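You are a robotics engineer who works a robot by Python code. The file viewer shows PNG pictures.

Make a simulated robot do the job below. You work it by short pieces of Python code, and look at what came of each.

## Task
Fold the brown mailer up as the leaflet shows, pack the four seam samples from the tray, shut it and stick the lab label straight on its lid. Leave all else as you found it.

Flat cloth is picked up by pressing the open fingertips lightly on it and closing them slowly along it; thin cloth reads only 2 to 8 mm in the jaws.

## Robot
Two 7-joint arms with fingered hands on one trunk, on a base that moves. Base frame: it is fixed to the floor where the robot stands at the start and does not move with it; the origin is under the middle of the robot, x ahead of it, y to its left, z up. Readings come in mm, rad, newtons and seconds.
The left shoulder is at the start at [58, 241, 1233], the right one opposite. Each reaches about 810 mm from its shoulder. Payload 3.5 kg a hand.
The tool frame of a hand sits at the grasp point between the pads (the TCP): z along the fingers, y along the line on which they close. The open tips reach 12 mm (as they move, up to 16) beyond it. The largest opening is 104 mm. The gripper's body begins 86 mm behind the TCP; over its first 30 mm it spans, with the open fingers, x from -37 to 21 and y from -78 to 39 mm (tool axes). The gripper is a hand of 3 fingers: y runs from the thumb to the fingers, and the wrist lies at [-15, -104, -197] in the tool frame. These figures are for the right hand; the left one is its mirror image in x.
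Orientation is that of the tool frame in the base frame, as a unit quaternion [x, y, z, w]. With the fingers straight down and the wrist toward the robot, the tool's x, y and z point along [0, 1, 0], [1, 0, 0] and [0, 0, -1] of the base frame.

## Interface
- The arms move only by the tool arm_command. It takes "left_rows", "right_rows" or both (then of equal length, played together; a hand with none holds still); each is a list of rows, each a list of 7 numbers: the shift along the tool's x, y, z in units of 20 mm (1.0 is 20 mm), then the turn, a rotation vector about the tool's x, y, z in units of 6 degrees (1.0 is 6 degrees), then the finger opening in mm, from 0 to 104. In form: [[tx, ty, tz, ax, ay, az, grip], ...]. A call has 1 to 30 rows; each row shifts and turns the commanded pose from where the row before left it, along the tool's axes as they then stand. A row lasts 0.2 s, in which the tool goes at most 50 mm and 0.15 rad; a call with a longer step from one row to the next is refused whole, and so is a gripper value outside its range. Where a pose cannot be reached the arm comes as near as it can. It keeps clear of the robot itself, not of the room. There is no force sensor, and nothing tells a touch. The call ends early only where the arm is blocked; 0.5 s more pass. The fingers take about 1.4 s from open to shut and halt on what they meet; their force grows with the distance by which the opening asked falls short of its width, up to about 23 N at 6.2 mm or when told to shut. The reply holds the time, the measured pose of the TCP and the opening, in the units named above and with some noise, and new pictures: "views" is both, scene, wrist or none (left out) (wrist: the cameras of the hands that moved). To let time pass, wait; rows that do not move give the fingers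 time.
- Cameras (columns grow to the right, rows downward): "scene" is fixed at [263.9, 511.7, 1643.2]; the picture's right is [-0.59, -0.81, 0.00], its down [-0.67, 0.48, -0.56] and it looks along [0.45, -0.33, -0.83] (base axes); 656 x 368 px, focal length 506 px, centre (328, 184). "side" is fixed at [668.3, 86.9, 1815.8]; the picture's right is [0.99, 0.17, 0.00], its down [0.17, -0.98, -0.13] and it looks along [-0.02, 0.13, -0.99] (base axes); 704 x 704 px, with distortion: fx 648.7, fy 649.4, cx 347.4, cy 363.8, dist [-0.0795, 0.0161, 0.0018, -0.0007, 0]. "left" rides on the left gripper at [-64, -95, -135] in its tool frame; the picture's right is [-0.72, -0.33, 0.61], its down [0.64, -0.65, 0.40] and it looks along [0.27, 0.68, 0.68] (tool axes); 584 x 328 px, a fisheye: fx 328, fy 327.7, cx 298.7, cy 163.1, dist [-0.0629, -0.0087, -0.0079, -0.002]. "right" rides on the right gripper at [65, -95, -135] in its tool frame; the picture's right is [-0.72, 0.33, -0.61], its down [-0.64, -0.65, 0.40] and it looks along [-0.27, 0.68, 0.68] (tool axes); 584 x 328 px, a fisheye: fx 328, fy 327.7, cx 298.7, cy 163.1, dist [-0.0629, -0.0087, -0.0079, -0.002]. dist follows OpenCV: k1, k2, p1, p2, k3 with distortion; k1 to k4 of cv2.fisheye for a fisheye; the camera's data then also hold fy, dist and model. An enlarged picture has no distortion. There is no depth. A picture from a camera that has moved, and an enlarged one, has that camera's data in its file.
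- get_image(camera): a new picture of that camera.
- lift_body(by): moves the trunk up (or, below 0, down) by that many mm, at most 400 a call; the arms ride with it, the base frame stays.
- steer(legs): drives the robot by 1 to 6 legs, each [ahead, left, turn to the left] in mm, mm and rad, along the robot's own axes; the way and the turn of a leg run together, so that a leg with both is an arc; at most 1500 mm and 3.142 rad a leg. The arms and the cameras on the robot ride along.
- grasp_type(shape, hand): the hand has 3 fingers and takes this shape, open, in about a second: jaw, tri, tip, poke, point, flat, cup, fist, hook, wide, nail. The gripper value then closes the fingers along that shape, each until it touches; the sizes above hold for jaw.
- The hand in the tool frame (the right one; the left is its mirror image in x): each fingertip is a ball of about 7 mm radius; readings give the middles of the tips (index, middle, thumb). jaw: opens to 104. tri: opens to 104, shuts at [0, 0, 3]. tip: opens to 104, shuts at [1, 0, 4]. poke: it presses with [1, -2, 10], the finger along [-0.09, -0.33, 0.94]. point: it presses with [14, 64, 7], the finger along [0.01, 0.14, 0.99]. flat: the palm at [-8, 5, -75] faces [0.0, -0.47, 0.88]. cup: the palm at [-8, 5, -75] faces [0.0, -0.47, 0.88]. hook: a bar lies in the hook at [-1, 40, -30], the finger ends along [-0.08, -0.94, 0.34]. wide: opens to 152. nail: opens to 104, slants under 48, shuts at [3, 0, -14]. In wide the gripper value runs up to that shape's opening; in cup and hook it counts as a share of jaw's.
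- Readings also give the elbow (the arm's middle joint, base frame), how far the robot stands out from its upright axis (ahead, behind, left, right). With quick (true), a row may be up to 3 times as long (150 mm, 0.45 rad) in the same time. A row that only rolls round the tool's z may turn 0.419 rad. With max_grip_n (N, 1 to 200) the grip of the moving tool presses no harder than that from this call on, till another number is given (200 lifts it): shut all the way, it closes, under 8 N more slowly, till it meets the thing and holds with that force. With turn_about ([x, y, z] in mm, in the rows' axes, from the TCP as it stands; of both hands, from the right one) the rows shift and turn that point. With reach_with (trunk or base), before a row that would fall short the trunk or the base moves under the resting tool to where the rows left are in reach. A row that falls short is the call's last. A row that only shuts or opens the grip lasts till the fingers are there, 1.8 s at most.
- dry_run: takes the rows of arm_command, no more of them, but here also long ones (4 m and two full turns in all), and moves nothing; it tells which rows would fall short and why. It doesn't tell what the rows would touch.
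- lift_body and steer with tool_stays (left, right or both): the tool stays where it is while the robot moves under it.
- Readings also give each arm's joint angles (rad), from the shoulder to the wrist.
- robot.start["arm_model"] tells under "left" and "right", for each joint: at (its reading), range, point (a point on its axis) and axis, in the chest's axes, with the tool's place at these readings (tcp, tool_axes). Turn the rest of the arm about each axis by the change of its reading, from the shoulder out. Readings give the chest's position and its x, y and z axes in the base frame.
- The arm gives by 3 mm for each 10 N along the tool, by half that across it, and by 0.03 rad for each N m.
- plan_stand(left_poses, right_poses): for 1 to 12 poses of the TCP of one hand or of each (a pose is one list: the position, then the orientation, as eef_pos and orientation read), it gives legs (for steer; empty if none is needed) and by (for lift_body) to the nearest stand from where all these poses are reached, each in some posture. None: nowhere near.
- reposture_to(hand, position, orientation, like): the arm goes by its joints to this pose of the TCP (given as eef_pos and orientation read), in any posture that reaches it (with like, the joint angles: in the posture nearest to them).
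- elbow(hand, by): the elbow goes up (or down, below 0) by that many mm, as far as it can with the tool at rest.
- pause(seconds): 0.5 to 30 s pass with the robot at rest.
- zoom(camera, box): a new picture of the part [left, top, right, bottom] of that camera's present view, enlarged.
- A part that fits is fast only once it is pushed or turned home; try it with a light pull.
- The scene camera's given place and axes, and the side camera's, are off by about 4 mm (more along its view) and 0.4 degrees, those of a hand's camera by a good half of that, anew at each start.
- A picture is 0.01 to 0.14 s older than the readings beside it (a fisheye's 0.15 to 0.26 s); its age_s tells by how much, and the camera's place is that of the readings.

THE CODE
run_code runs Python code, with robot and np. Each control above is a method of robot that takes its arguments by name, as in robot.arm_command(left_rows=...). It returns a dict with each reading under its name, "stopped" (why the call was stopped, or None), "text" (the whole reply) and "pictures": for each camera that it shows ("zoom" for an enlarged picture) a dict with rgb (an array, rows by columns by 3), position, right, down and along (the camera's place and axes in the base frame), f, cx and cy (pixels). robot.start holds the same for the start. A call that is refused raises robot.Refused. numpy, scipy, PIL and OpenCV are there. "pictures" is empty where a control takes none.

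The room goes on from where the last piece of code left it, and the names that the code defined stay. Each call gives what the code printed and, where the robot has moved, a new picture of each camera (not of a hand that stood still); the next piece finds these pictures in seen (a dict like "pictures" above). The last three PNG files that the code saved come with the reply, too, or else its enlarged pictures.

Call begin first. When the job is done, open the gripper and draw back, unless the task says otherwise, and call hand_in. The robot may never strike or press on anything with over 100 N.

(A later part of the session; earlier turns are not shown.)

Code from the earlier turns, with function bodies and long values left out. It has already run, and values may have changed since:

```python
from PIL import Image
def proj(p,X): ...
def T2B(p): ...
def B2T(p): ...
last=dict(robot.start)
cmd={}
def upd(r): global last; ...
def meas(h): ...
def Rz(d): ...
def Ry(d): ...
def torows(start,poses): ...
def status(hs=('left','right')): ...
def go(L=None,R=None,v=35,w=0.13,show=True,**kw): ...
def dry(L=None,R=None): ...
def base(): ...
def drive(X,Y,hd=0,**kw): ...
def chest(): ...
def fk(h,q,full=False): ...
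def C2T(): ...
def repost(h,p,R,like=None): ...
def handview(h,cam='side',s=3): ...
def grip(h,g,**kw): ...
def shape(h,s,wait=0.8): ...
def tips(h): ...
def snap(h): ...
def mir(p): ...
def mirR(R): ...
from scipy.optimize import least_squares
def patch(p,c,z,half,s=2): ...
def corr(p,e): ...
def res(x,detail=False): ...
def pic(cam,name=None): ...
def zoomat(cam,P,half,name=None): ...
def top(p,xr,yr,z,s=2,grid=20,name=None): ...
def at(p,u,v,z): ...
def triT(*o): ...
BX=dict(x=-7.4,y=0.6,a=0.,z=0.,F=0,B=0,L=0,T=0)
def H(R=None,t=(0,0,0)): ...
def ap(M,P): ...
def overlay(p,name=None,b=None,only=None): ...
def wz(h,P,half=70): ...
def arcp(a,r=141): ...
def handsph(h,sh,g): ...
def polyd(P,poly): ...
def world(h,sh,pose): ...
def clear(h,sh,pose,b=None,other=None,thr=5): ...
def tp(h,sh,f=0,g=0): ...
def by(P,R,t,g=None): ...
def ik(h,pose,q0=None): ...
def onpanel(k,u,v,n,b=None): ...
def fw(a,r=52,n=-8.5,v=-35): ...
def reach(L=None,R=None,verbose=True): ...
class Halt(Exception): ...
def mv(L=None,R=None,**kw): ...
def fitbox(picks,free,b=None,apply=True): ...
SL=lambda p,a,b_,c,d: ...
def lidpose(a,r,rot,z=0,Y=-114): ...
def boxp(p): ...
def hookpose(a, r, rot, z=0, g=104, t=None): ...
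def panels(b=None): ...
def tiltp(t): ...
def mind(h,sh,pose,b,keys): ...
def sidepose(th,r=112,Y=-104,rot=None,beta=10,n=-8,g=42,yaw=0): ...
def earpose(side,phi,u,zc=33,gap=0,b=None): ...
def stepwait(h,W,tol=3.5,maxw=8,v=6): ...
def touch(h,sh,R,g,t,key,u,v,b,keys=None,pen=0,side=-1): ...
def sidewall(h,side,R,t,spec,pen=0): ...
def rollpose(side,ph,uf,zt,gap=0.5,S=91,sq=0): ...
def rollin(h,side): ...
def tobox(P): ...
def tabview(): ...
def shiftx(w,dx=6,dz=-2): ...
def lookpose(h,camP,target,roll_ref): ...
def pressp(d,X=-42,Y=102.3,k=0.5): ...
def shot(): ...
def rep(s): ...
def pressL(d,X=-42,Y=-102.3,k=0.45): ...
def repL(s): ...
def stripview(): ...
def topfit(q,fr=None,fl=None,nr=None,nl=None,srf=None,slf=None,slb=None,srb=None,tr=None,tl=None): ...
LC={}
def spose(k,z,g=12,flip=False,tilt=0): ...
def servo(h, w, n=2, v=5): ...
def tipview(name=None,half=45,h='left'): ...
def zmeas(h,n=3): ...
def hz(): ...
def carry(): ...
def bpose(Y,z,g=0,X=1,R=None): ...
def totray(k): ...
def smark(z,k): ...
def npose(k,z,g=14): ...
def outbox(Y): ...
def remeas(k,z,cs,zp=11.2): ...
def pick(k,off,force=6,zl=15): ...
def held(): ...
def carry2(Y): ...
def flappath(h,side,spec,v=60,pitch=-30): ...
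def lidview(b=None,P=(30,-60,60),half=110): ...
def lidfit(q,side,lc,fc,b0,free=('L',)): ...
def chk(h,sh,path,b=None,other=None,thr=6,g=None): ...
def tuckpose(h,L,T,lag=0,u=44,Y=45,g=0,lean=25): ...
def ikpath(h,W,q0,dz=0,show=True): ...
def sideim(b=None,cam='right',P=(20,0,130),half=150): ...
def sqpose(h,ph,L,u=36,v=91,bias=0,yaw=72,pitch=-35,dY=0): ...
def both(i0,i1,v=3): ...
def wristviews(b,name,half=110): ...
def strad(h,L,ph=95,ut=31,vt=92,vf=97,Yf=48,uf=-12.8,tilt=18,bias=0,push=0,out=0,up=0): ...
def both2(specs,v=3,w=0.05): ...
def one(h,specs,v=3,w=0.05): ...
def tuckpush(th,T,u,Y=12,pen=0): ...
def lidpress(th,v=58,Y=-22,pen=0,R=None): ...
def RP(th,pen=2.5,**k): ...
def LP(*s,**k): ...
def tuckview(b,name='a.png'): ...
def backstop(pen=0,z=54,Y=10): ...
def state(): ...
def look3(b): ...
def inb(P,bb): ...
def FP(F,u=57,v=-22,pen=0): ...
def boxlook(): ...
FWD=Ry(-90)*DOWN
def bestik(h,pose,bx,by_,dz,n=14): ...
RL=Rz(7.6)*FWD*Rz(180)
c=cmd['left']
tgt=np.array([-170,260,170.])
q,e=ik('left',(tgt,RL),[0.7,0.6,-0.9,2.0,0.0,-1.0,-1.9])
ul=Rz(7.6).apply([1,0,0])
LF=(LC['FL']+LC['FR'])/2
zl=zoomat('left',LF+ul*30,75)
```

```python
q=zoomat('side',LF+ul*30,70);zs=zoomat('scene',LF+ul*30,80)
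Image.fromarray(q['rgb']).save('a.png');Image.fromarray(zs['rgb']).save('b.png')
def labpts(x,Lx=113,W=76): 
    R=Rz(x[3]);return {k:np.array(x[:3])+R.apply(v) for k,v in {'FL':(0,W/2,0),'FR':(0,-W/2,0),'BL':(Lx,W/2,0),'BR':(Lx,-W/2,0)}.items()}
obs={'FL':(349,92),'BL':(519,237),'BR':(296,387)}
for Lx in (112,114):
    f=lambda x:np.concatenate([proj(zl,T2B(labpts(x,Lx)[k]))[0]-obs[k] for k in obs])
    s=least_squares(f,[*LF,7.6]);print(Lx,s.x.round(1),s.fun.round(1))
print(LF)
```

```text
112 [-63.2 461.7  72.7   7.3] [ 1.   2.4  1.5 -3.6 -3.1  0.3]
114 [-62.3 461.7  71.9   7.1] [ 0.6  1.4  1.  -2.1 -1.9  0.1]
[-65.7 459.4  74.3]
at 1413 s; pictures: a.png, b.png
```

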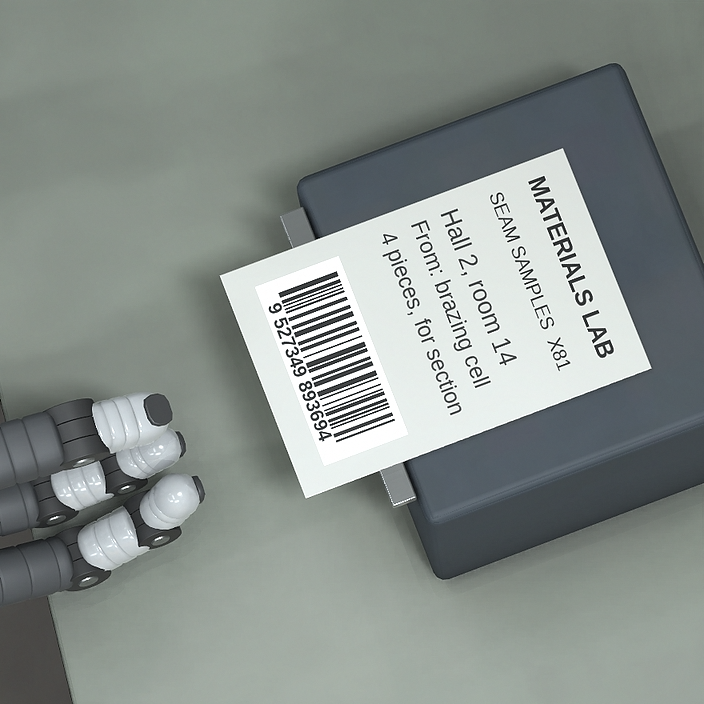

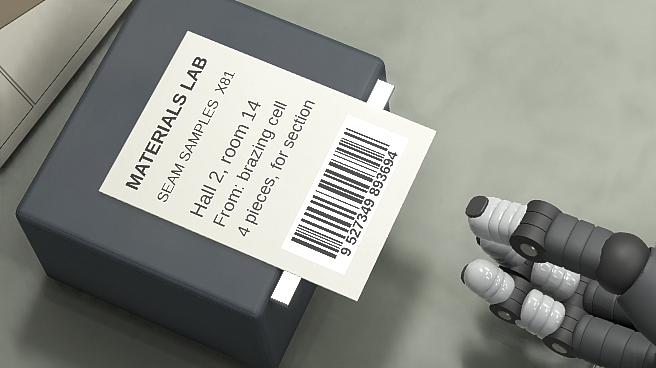

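```python
upd(robot.pause(seconds=0.5));tp=tips('left');print(tp)
print('q',[proj(q,T2B(t))[0].round() for t in tp],'zs',[proj(zs,T2B(t))[0].round() for t in tp],'zl',[proj(zl,T2B(t))[0].round() for t in tp])
cq={'FL':(220,275),'FR':(305,497),'BL':(563,149),'BR':(651,369)};cs={'FL':(358,301),'FR':(436,131),'BL':(99,192),'BR':(187,31)}
for k in cq: print(k,triT((q,*cq[k]),(zs,*cs[k])), at(q,*cq[k],74), triT((q,*cq[k]),(zl,*obs[k])) if k in obs else '')
```

```text
[[-103.1  458.2   47. ]
 [-101.1  441.4   48. ]
 [-103.3  452.2   99.7]]
q [array([159., 452.]), array([177., 500.]), array([141., 421.])] zs [array([481., 279.]), array([497., 241.]), array([488., 221.])] zl [array([38., 43.]), array([-24., 100.]), array([119., 300.])]
FL (array([-70.8, 498.5,  77.8]), np.float64(0.8)) [-70.1 500.2  74. ] (array([-70.2, 499.9,  73.6]), np.float64(0.4))
FR (array([-61.6, 423.3,  78. ]), np.float64(0.4)) [-61.2 424.6  74. ] 
BL (array([ 42.7, 512.3,  76.4]), np.float64(0.4)) [ 43.3 513.4  74. ] (array([ 43.3, 513.2,  73.4]), np.float64(0.4))
BR (array([ 51.8, 436.8,  77. ]), np.float64(0.1)) [ 52.2 437.8  74. ] (array([ 52.5, 438.6,  73. ]), np.float64(0.6))
at 1414 s; pictures: scene, left, side
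```

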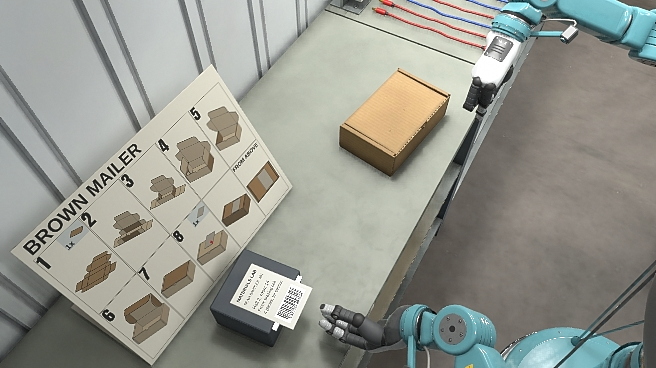

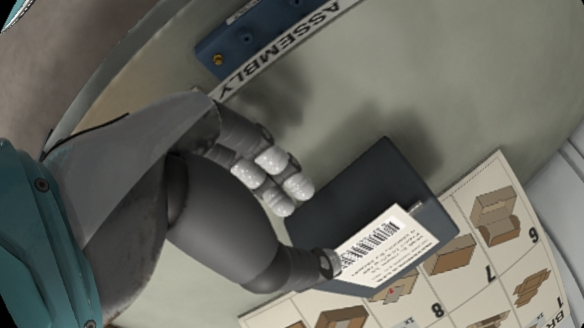

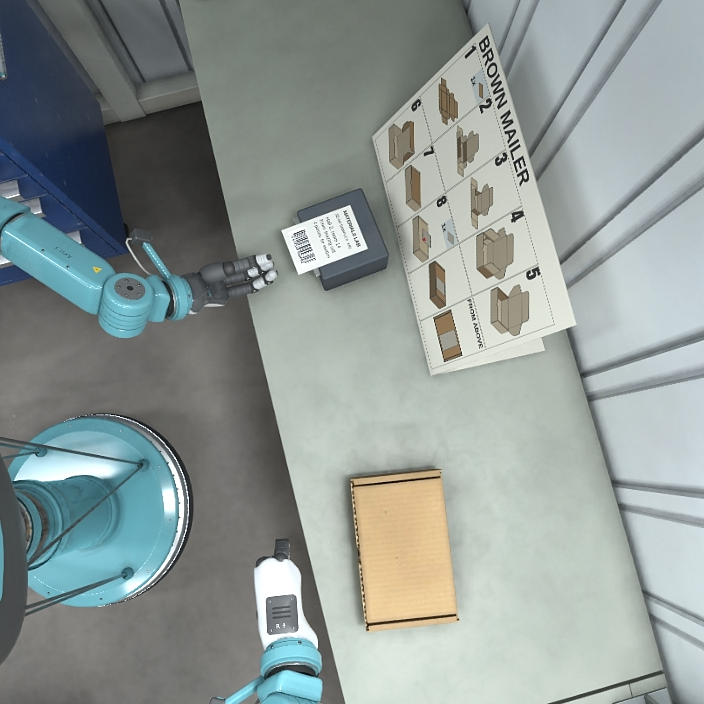

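```python
ya=6.7;RL=Rz(ya)*FWD*Rz(180);ul=Rz(ya).apply([1,0,0]);LF=np.array([-65.3,462.0,73.0])
wg=(LF+ul*6.5,RL,26)
mv(L=[(LF-ul*25,RL,26)],v=15)
off=servo('left',(LF-ul*25,RL,26));print(off)
mv(L=[(wg[0]+off,RL,26)],v=10)
off=servo('left',wg);print(off,tips('left'))
q=zoomat('side',LF+ul*30,70);zs=zoomat('scene',LF+ul*10,60);zl=zoomat('left',LF+ul*20,60)
Image.fromarray(q['rgb']).save('a.png');Image.fromarray(zs['rgb']).save('b.png');zr=zoomat('right',LF+ul*10,70);Image.fromarray(np.hstack([zl['rgb'],zr['rgb']])).save('c.png')
```

```text
left pos [-89.9 457.2  71.8] err [ 0.3 -1.8 -1.2] rot err deg [ 0.1 -0.2 -0.1] grip 25.7 J [0.66, 0.78, -0.95, 1.74, 0.02, -0.98, -1.94]
[-0.1  2.1 -0.6]
left pos [-59.4 463.6  73.3] err [-0.4 -1.3  0.9] rot err deg [ 0.2 -0.1 -0.1] grip 25.7 J [0.74, 0.74, -0.96, 1.61, 0.08, -0.92, -1.99]
[-0.5  2.6  0.7] [[-55.7 469.1  53.3]
 [-54.  451.8  53. ]
 [-56.6 462.8  94.2]]
at 1423 s; pictures: scene, left, side, a.png, b.png, c.png
```

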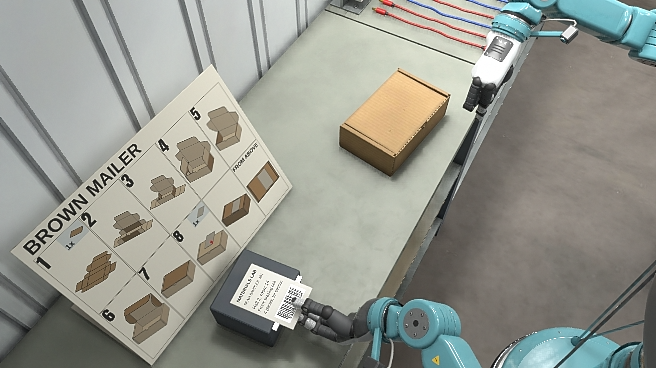

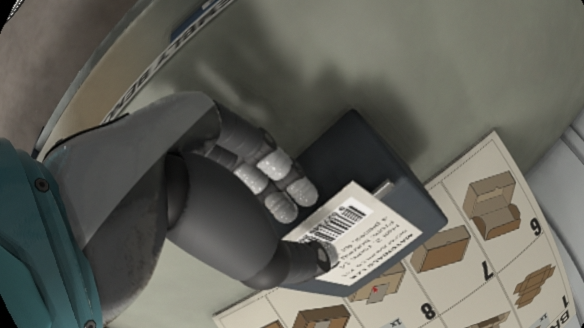

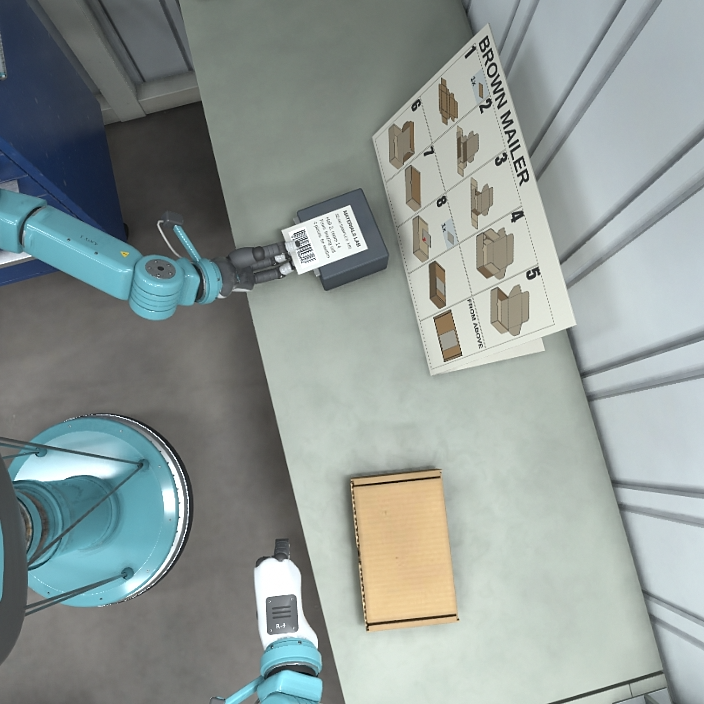

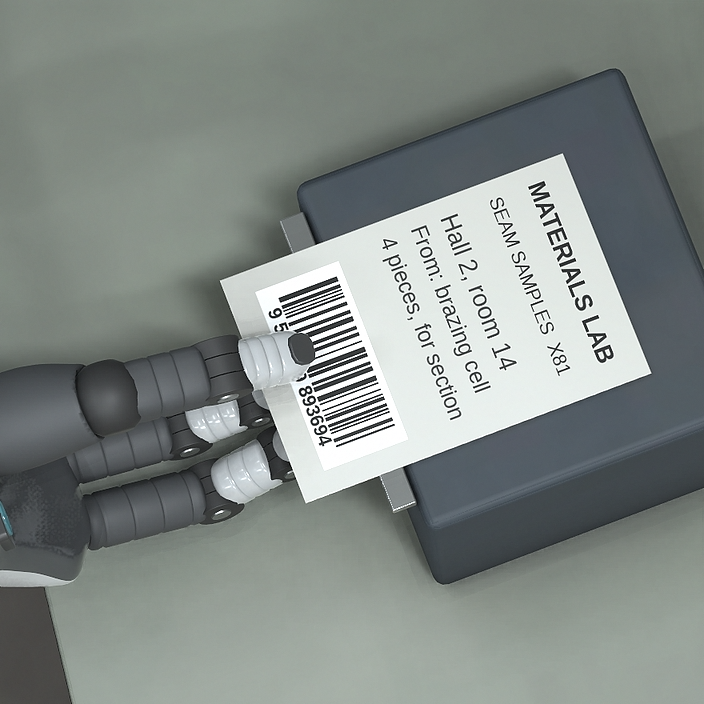

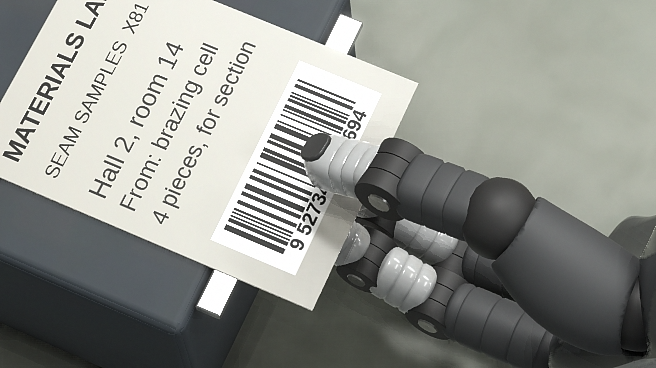

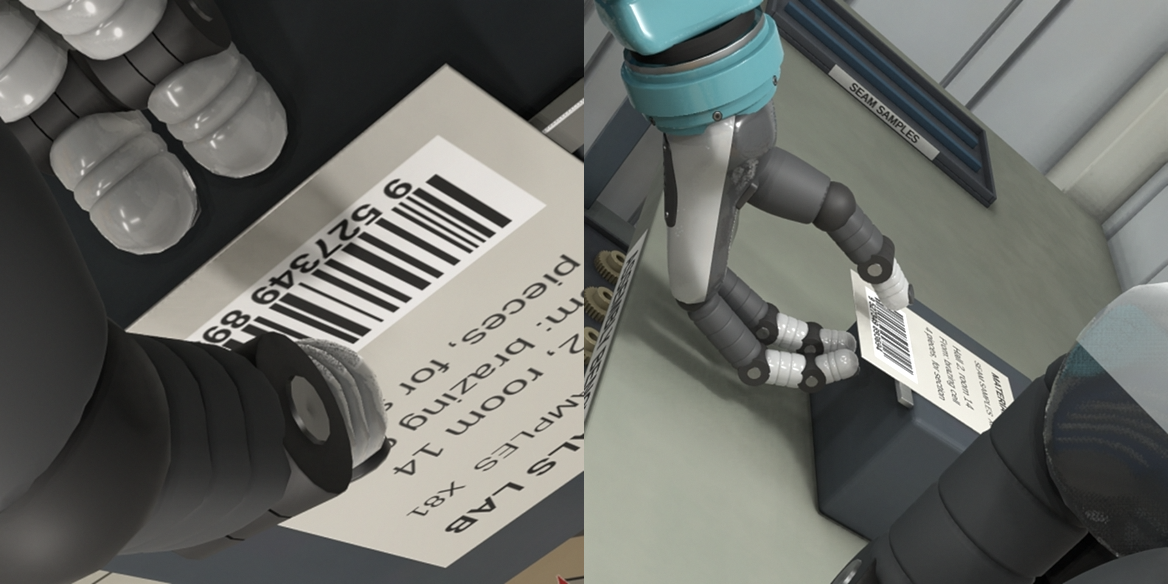

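```python
grip('left',10,max_grip_n=8)
upd(robot.pause(seconds=0.6));print(tips('left'))
zr=zoomat('right',LF+ul*10,35);zl=zoomat('left',LF+ul*15,40)
Image.fromarray(np.hstack([zl['rgb'],zr['rgb']])).save('a.png')
grip('left',0,max_grip_n=8)
upd(robot.pause(seconds=1));print(tips('left'));status(['left'])
zr=zoomat('right',LF+ul*30,60);zl=zoomat('left',LF+ul*30,70)
Image.fromarray(np.hstack([zl['rgb'],zr['rgb']])).save('b.png')
q=zoomat('side',LF+ul*30,70);Image.fromarray(q['rgb']).save('c.png')
```

```text
[[-56.3 468.4  60.3]
 [-55.2 451.8  61.7]
 [-56.4 463.1  86.9]]
[[-57.3 469.   70.2]
 [-55.5 453.1  68.4]
 [-56.8 463.7  80.9]]
left pos [-59.3 463.4  73.8] err [-0.  -2.   0.1] rot err deg [ 0.  -0.2  0.1] grip 0.0 J [0.74, 0.74, -0.96, 1.62, 0.08, -0.92, -1.99]
at 1427 s; pictures: scene, left, side, a.png, b.png, c.png
```

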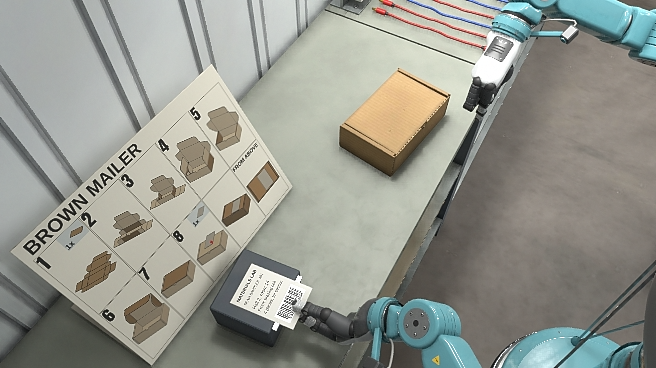

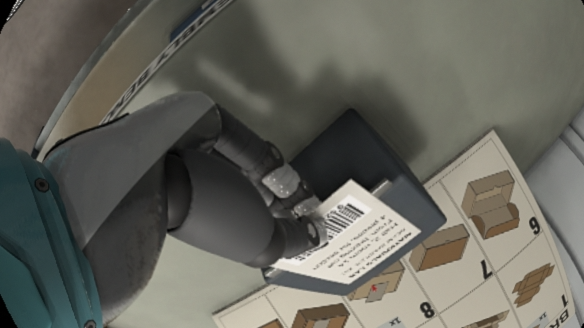

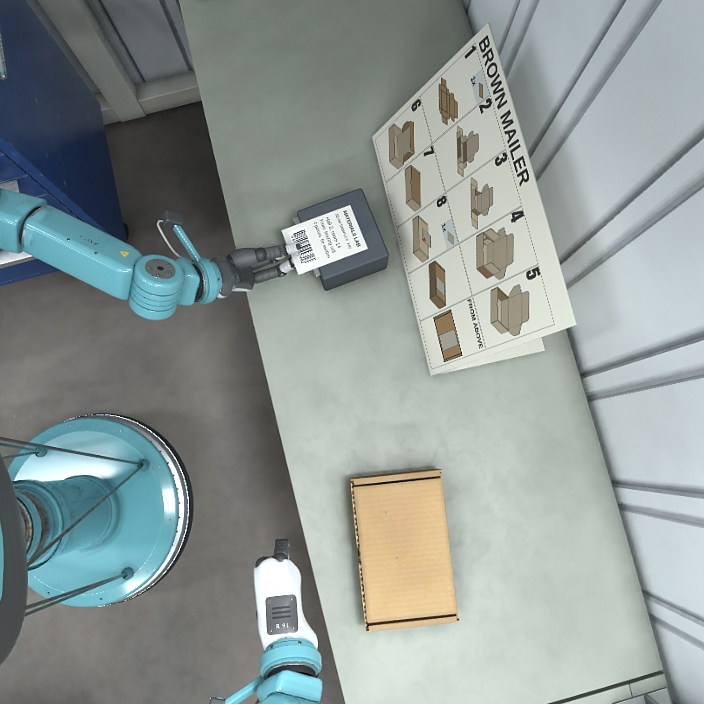

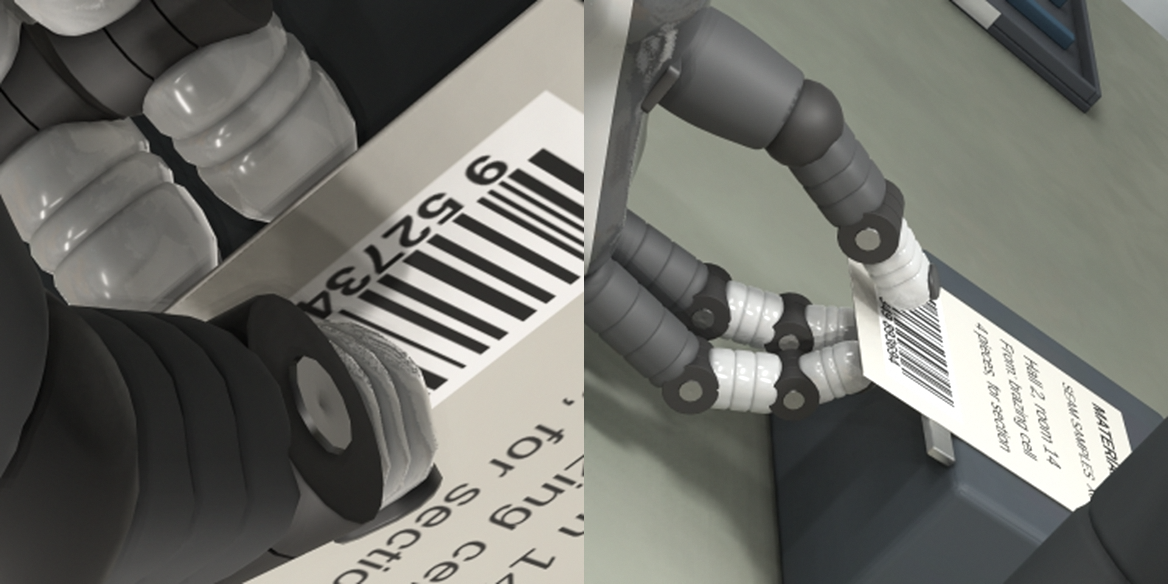

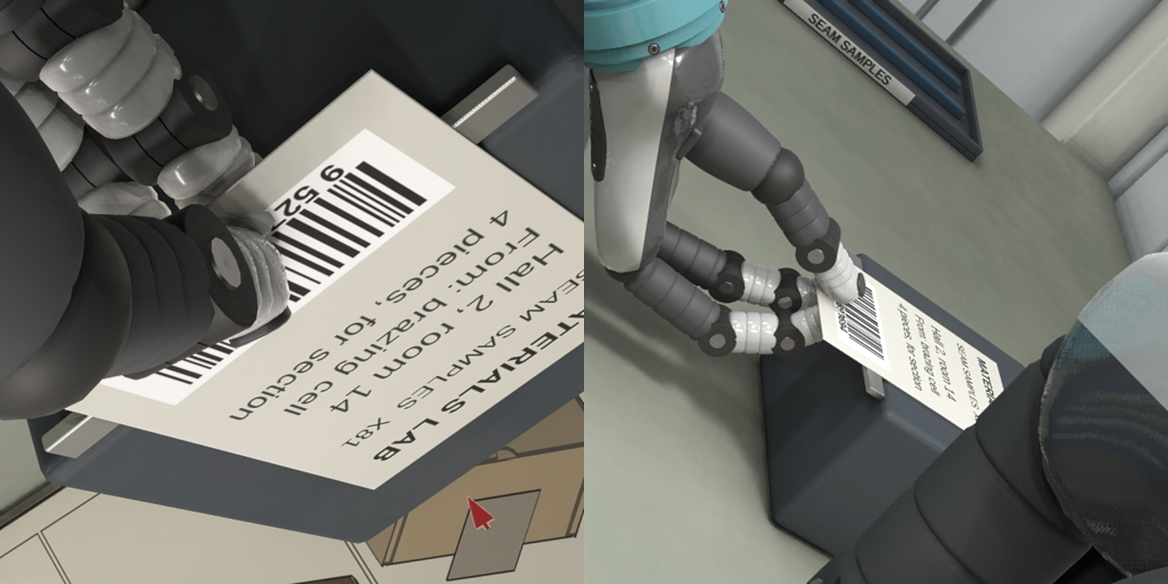

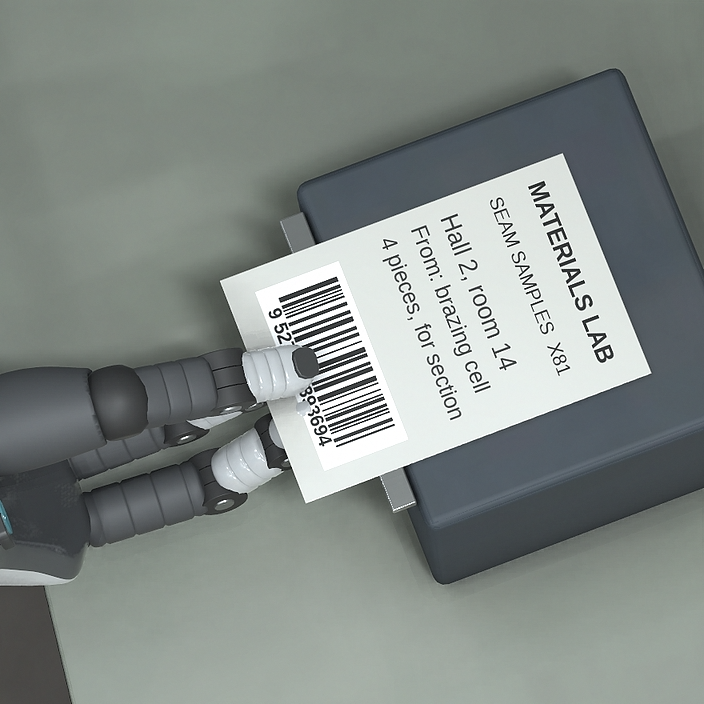

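```python
c=cmd['left']
mv(L=[(c[0]-ul*8+[0,0,4],RL,0)],v=2.5)
def lablook(P=None,half=75):
    P=meas('left')[0]+ul*45 if P is None else P
    zr=zoomat('right',P,half);zl=zoomat('left',P,half);q=zoomat('side',P,half);zs=zoomat('scene',P,half+10)
    Image.fromarray(np.hstack([zl['rgb'],zr['rgb']])).save('a.png');Image.fromarray(q['rgb']).save('b.png');Image.fromarray(zs['rgb']).save('c.png');return zl,zr,q,zs
zl,zr,q,zs=lablook()
```

```text
left pos [-68.2 462.9  77. ] err [-1.  -1.5 -0.7] rot err deg [ 0.2 -0.1 -0.1] grip 0.0 J [0.72, 0.76, -0.96, 1.66, 0.08, -0.94, -1.98]
at 1428 s; pictures: scene, left, side, a.png, b.png, c.png
```

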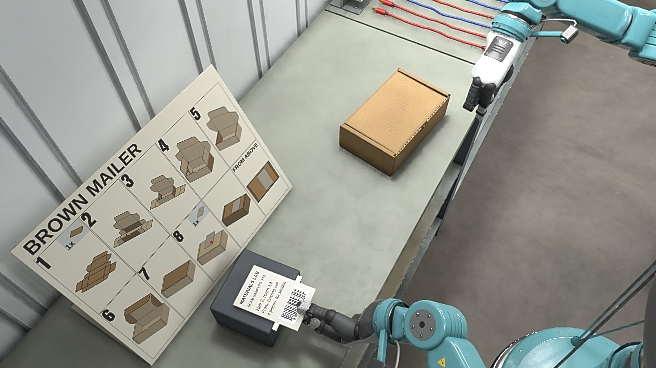

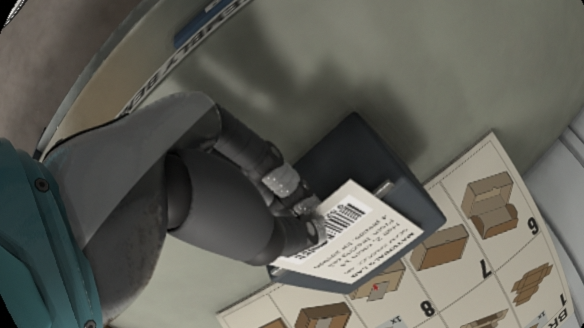

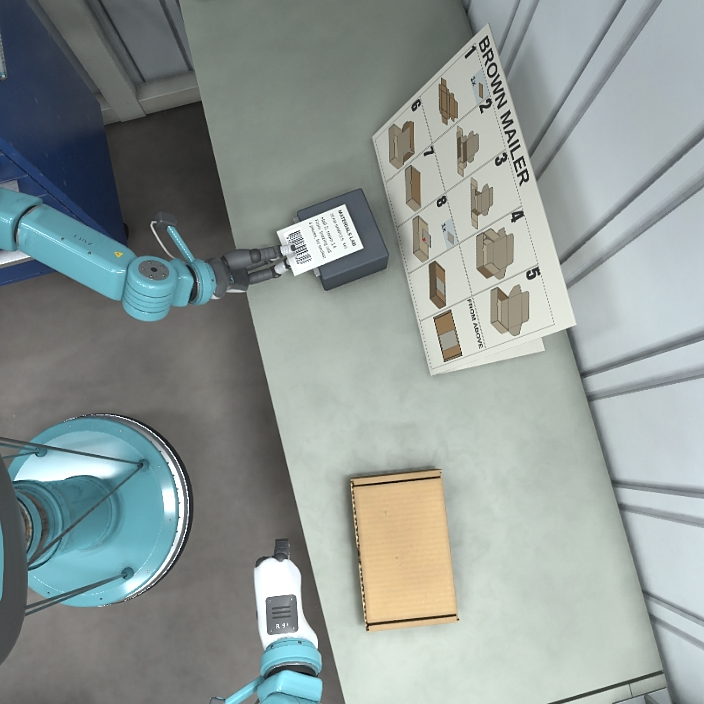

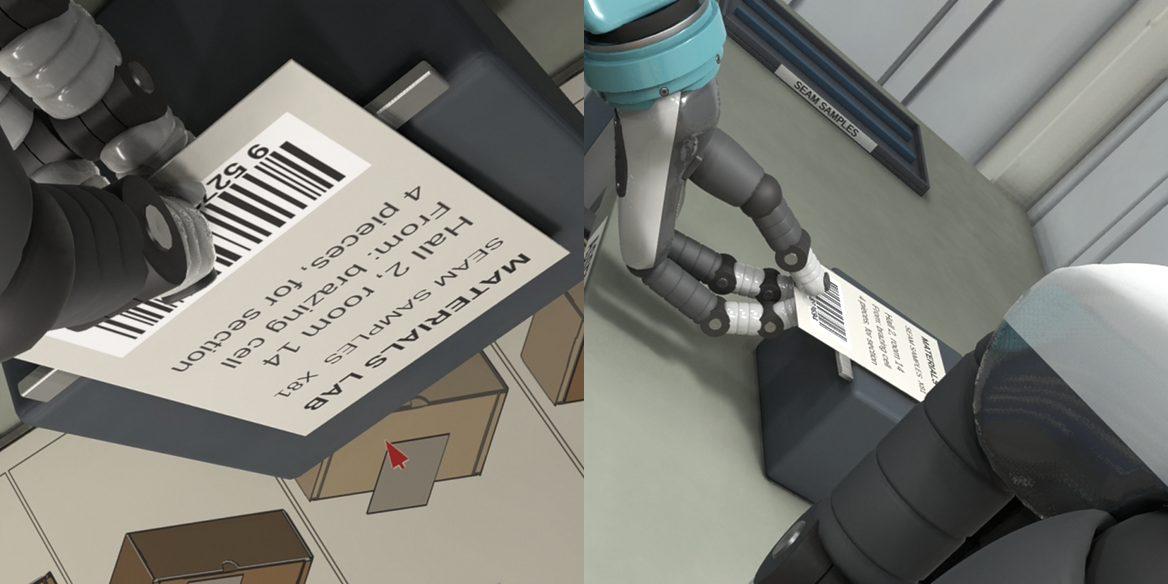

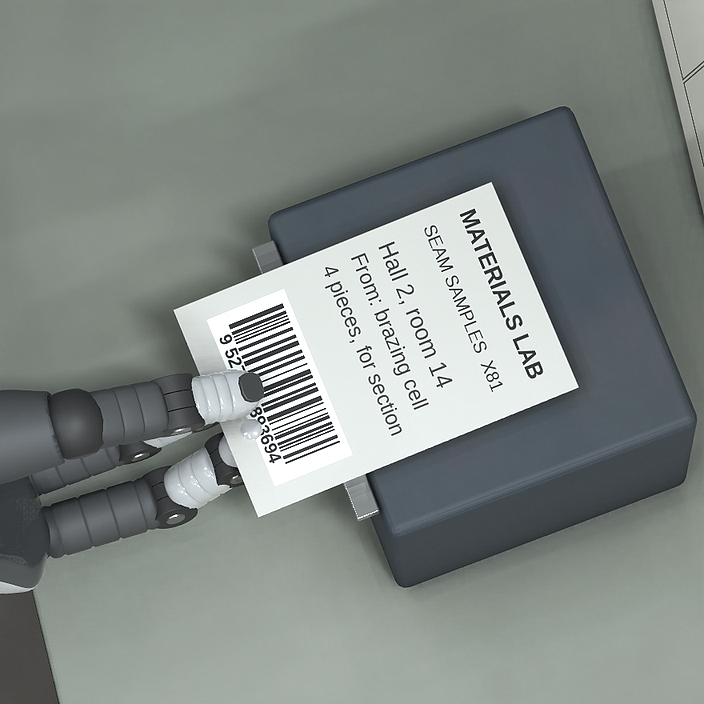

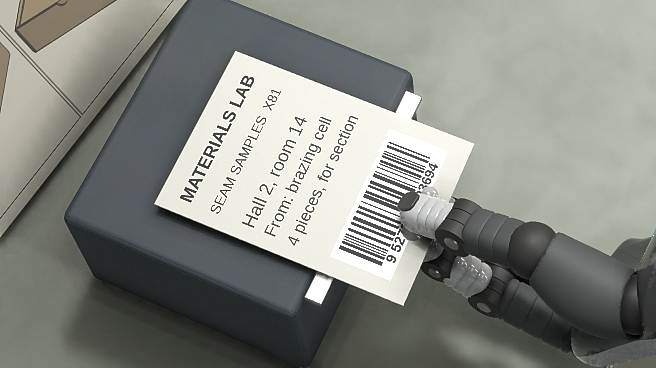

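```python
c=cmd['left']
mv(L=[(c[0]-ul*5+[0,0,25],RL,0)],v=6)
zl0=zoomat('left',meas('left')[0]+ul*45,85);m0=meas('left')
upd(robot.pause(seconds=6))
zl,zr,q,zs=lablook(half=85);m1=meas('left')
Image.fromarray(np.hstack([zl0['rgb'],zl['rgb']])).save('a.png');print(tips('left'))
```

```text
left pos [-71.4 461.  103.7] err [ 0.8 -2.9  1. ] rot err deg [ 0.  -0.1 -0.1] grip 0.0 J [0.74, 0.8, -0.95, 1.74, 0.12, -1.0, -2.0]
[[-68.1 467.4  98.7]
 [-67.7 450.3  98.5]
 [-68.6 461.  108.7]]
at 1436 s; pictures: scene, left, side, b.png, c.png, a.png
```

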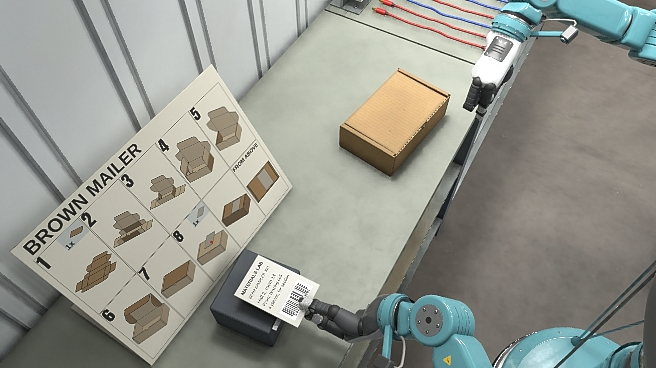

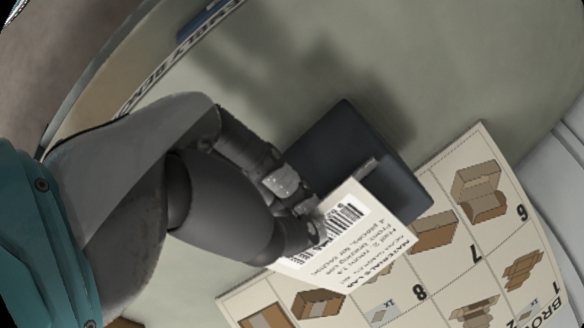

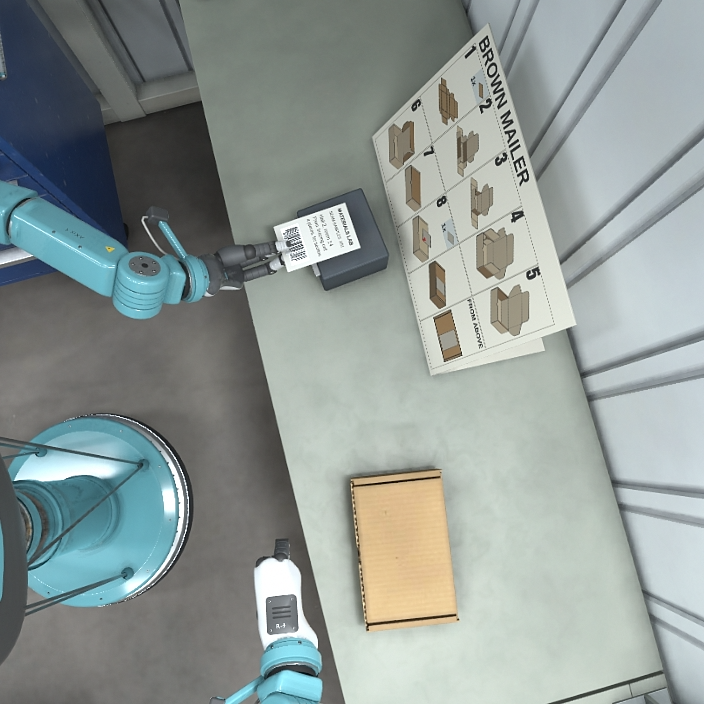

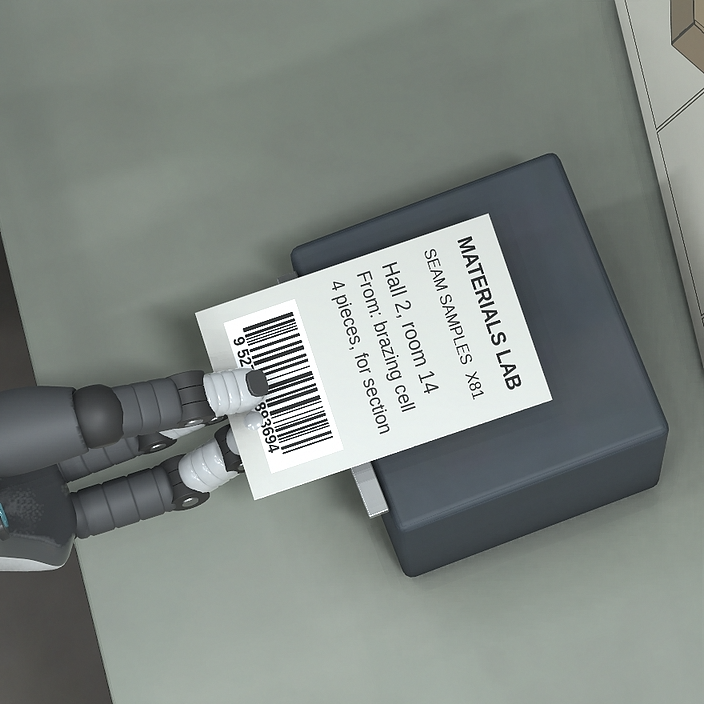

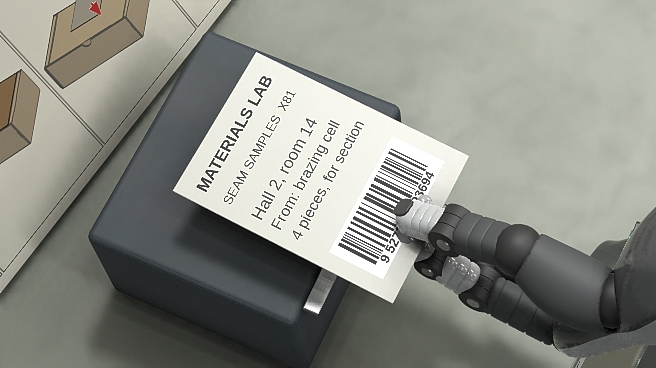

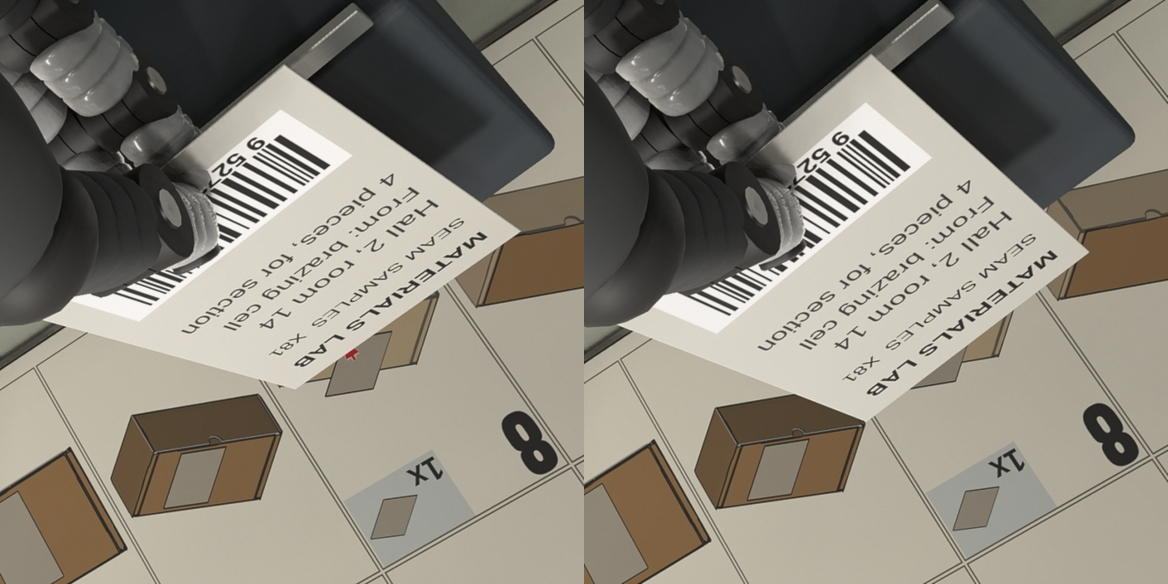

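```python
from scipy.spatial.transform import Rotation as Rot
LK={'FL':(0,38,0),'FR':(0,-38,0),'BL':(114,38,0),'BR':(114,-38,0)}
def labfit(obsl,x0,show=True):
    def pts(x): 
        R=Rot.from_euler('ZYX',x[3:6],degrees=True);return {k:x[:3]+R.apply(v) for k,v in LK.items()}
    f=lambda x:np.concatenate([w*(proj(p,T2B(pts(x)[k]))[0]-o[k]) for p,o,w in obsl for k in o])
    s=least_squares(f,np.array(x0,float))
    if show: print('front centre',s.x[:3].round(1),'yaw/pitch/roll',s.x[3:].round(1),'res',np.abs(s.fun).max().round(1))
    return s.x,pts(s.x)
def inhand(x,m):
    R=Rot.from_euler('ZYX',x[3:6],degrees=True);F0=m[1]*(FWD*Rz(180)).inv()
    return F0.inv().apply(x[:3]-m[0]).round(1),(F0.inv()*R).as_euler('ZYX',degrees=True).round(1)
x0=[*(m1[0]-ul*7),6.7,0,0]
xa,_=labfit([(zl0,{'FL':(285,65),'BL':(521,232),'BR':(296,389),'FR':(47,317)},1)],x0);print(inhand(xa,m0))
ol={'FL':(870-584,54),'BL':(1089-584,253),'BR':(866-584,422),'FR':(616-584,327)}
xb,_=labfit([(zl,ol,1)],x0);print(inhand(xb,m1))
xb,_=labfit([(zl,ol,1),(q,{'FL':(195,313),'FR':(254,499),'BL':(488,214),'BR':(551,400)},1)],x0);print(inhand(xb,m1))
upd(robot.pause(seconds=5))
zl1=zl;zl,zr,q,zs=lablook(half=85);m2=meas('left')
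Image.fromarray(np.hstack([zl1['rgb'],zl['rgb']])).save('a.png');print(tips('left'))
```

```text
front centre [-57.4 459.1  95.6] yaw/pitch/roll [ 7.7 -2.3 -3.9] res 14.2
(array([13.7, -3.5, -8.1]), array([ 1.2, -2.2, -4. ]))
front centre [-64.3 460.3  99.4] yaw/pitch/roll [ 3.7 -3.8 -7.9] res 12.2
(array([ 7.2, -1.5, -4.1]), array([-2.9, -3.7, -8.1]))
front centre [-75.3 462.4 106. ] yaw/pitch/roll [ 3.6 -2.2 -6.8] res 28.5
(array([-3.5,  1.9,  2.5]), array([-3.1, -2.1, -7. ]))
[[-68.9 467.2  97.5]
 [-67.7 450.3  98.5]
 [-68.7 461.1 108.7]]
at 1441 s; pictures: scene, side, b.png, c.png, a.png
```

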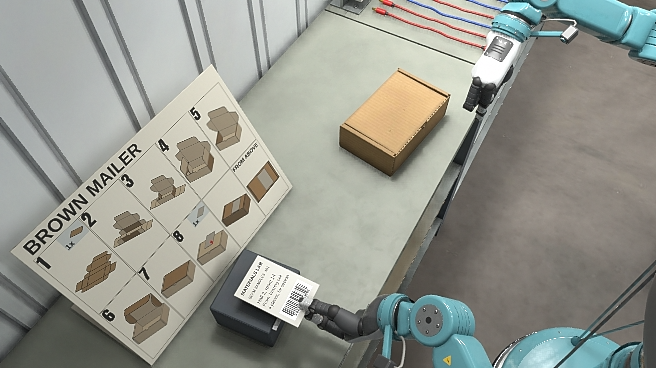

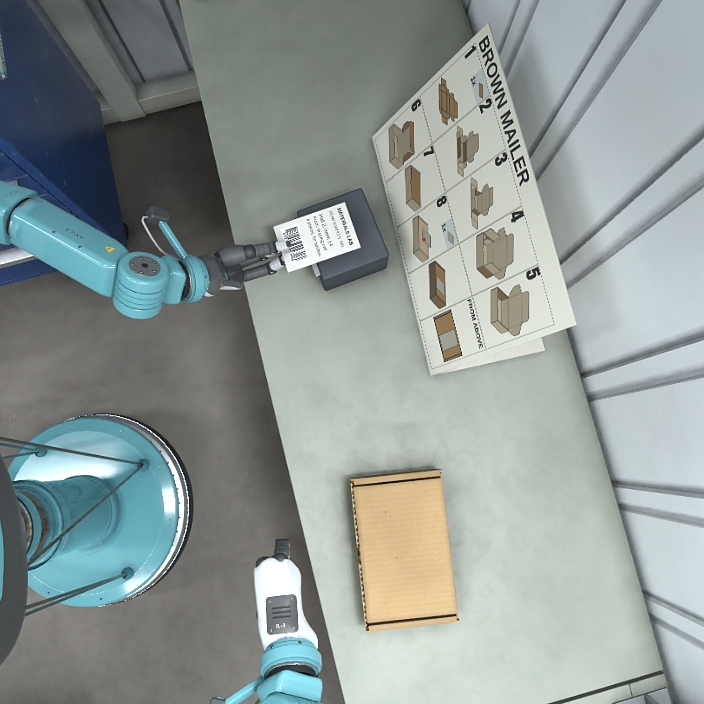

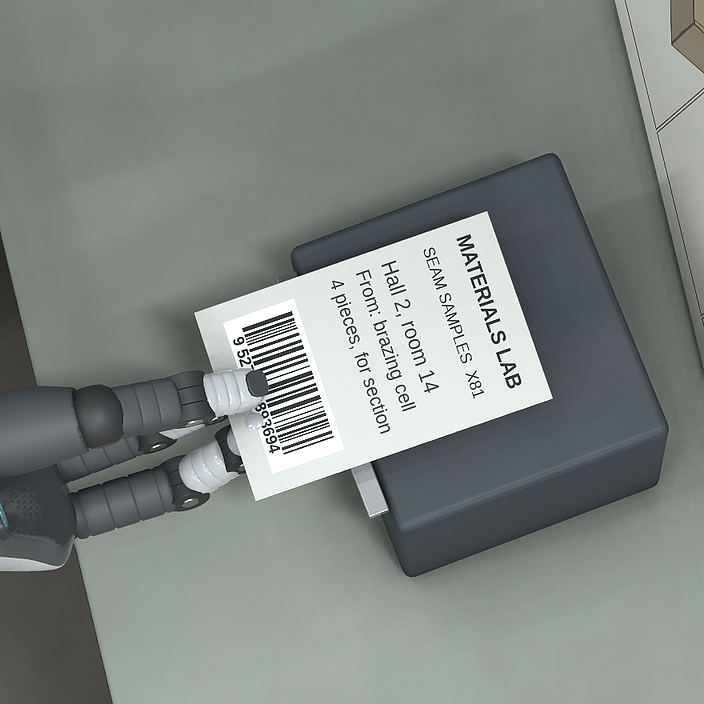

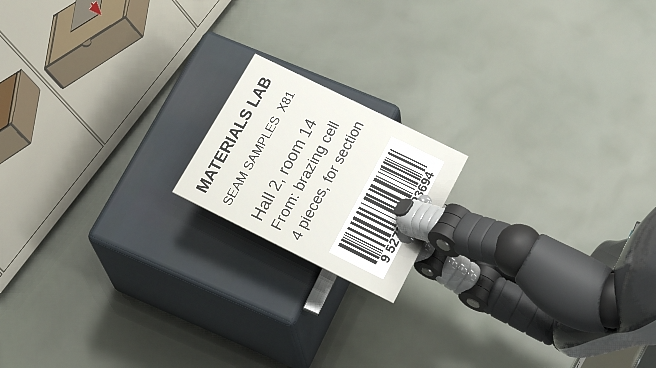

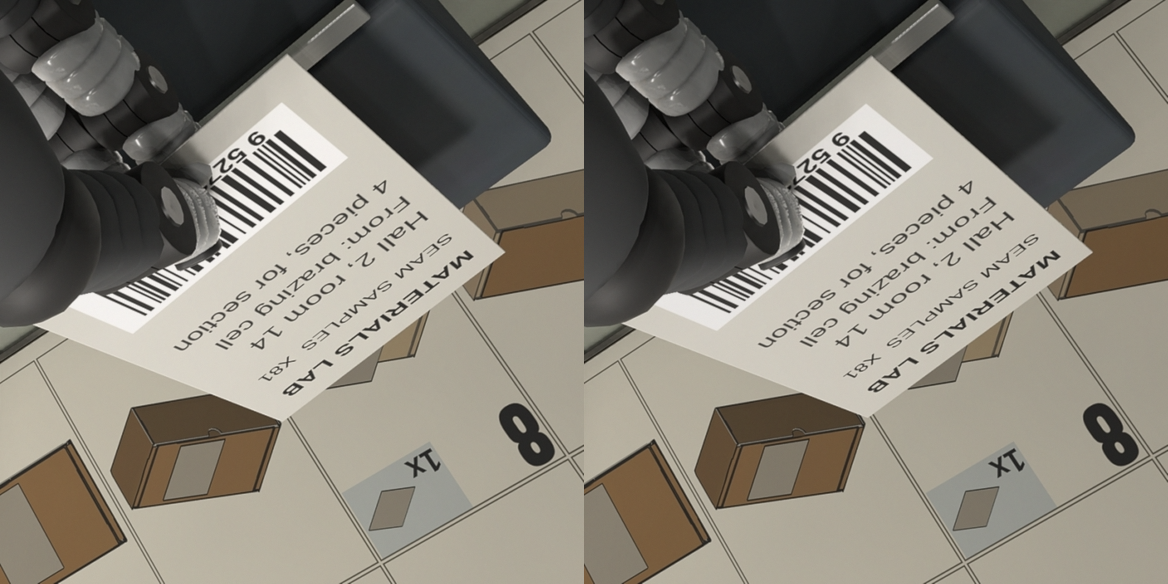

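```python
xb,_=labfit([(zl,{'FL':(872-584,55),'BL':(1092-584,253),'BR':(867-584,418)},1),(q,{'FL':(194,312),'FR':(256,501),'BL':(487,211),'BR':(552,398)},1),(zs,{'FL':(393,303),'FR':(468,155),'BL':(173,192),'BR':(252,54)},0.4)],x0);print(inhand(xb,m2))
def lab2tool(x,m):
    R=Rot.from_euler('ZYX',x[3:6],degrees=True);return m[1].inv().apply(x[:3]-m[0]),m[1].inv()*R
LH=lab2tool(xb,m2)
qb=zoomat('side',boxp((0,0,70)),100);Image.fromarray(qb['rgb']).save('a.png')
zb=zoomat('scene',boxp([0,0,50]),110);Image.fromarray(zb['rgb']).save('b.png')
def laypose(pitch,h=0.0,dx=0,dy=0,dyaw=0,g=0):
    # far edge of the label h above its place on the lid, label pitched nose down
    Rl=Rz(BX['a']+dyaw)*Ry(pitch)
    far=boxp([57.5+dx,-20+dy,ZL+h]);fc=far-Rl.apply([114,0,0])
    R=Rl*LH[1].inv();return (fc-R.apply(LH[0]),R,g)
ZL=69.0
for p in (12,14,16,18):
    w=laypose(p);print(p,tobox(w[0]).round(1),clear('left','jaw',w,BX,thr=10),'|',clear('left','jaw',(w[0],w[1],10),BX,thr=10))
```

```text
front centre [-77.4 460.9 103.8] yaw/pitch/roll [ 4.2 -3.7 -2.1] res 2.6
(array([-5.7,  0.7,  0.3]), array([-2.5, -3.5, -2.2]))
12 [-48.6 -20.4  90.8] F-M2 -6.9; L-M2 -4.5; T-M2 -4.3 | F-M2 -7.1; L-M2 -7.1; T-M2 -7.5
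14 [-47.7 -20.4  94.5] F-M2 -4.0; L-M2 -0.4; T-M2 -0.4 | F-M2 -6.8; L-M2 -5.9; T-M2 -5.9
16 [-46.8 -20.4  98.2] F-M2 0.4; L-M2 3.5; T-M2 3.5 | F-M2 -3.6; L-M2 -1.7; T-M2 -1.7
18 [-45.7 -20.4 101.8] F-M2 4.9; L-M2 7.6; T-M2 7.6 | F-M2 0.7; L-M2 2.6; T-M2 2.6
at 1441 s; pictures: a.png, b.png
```

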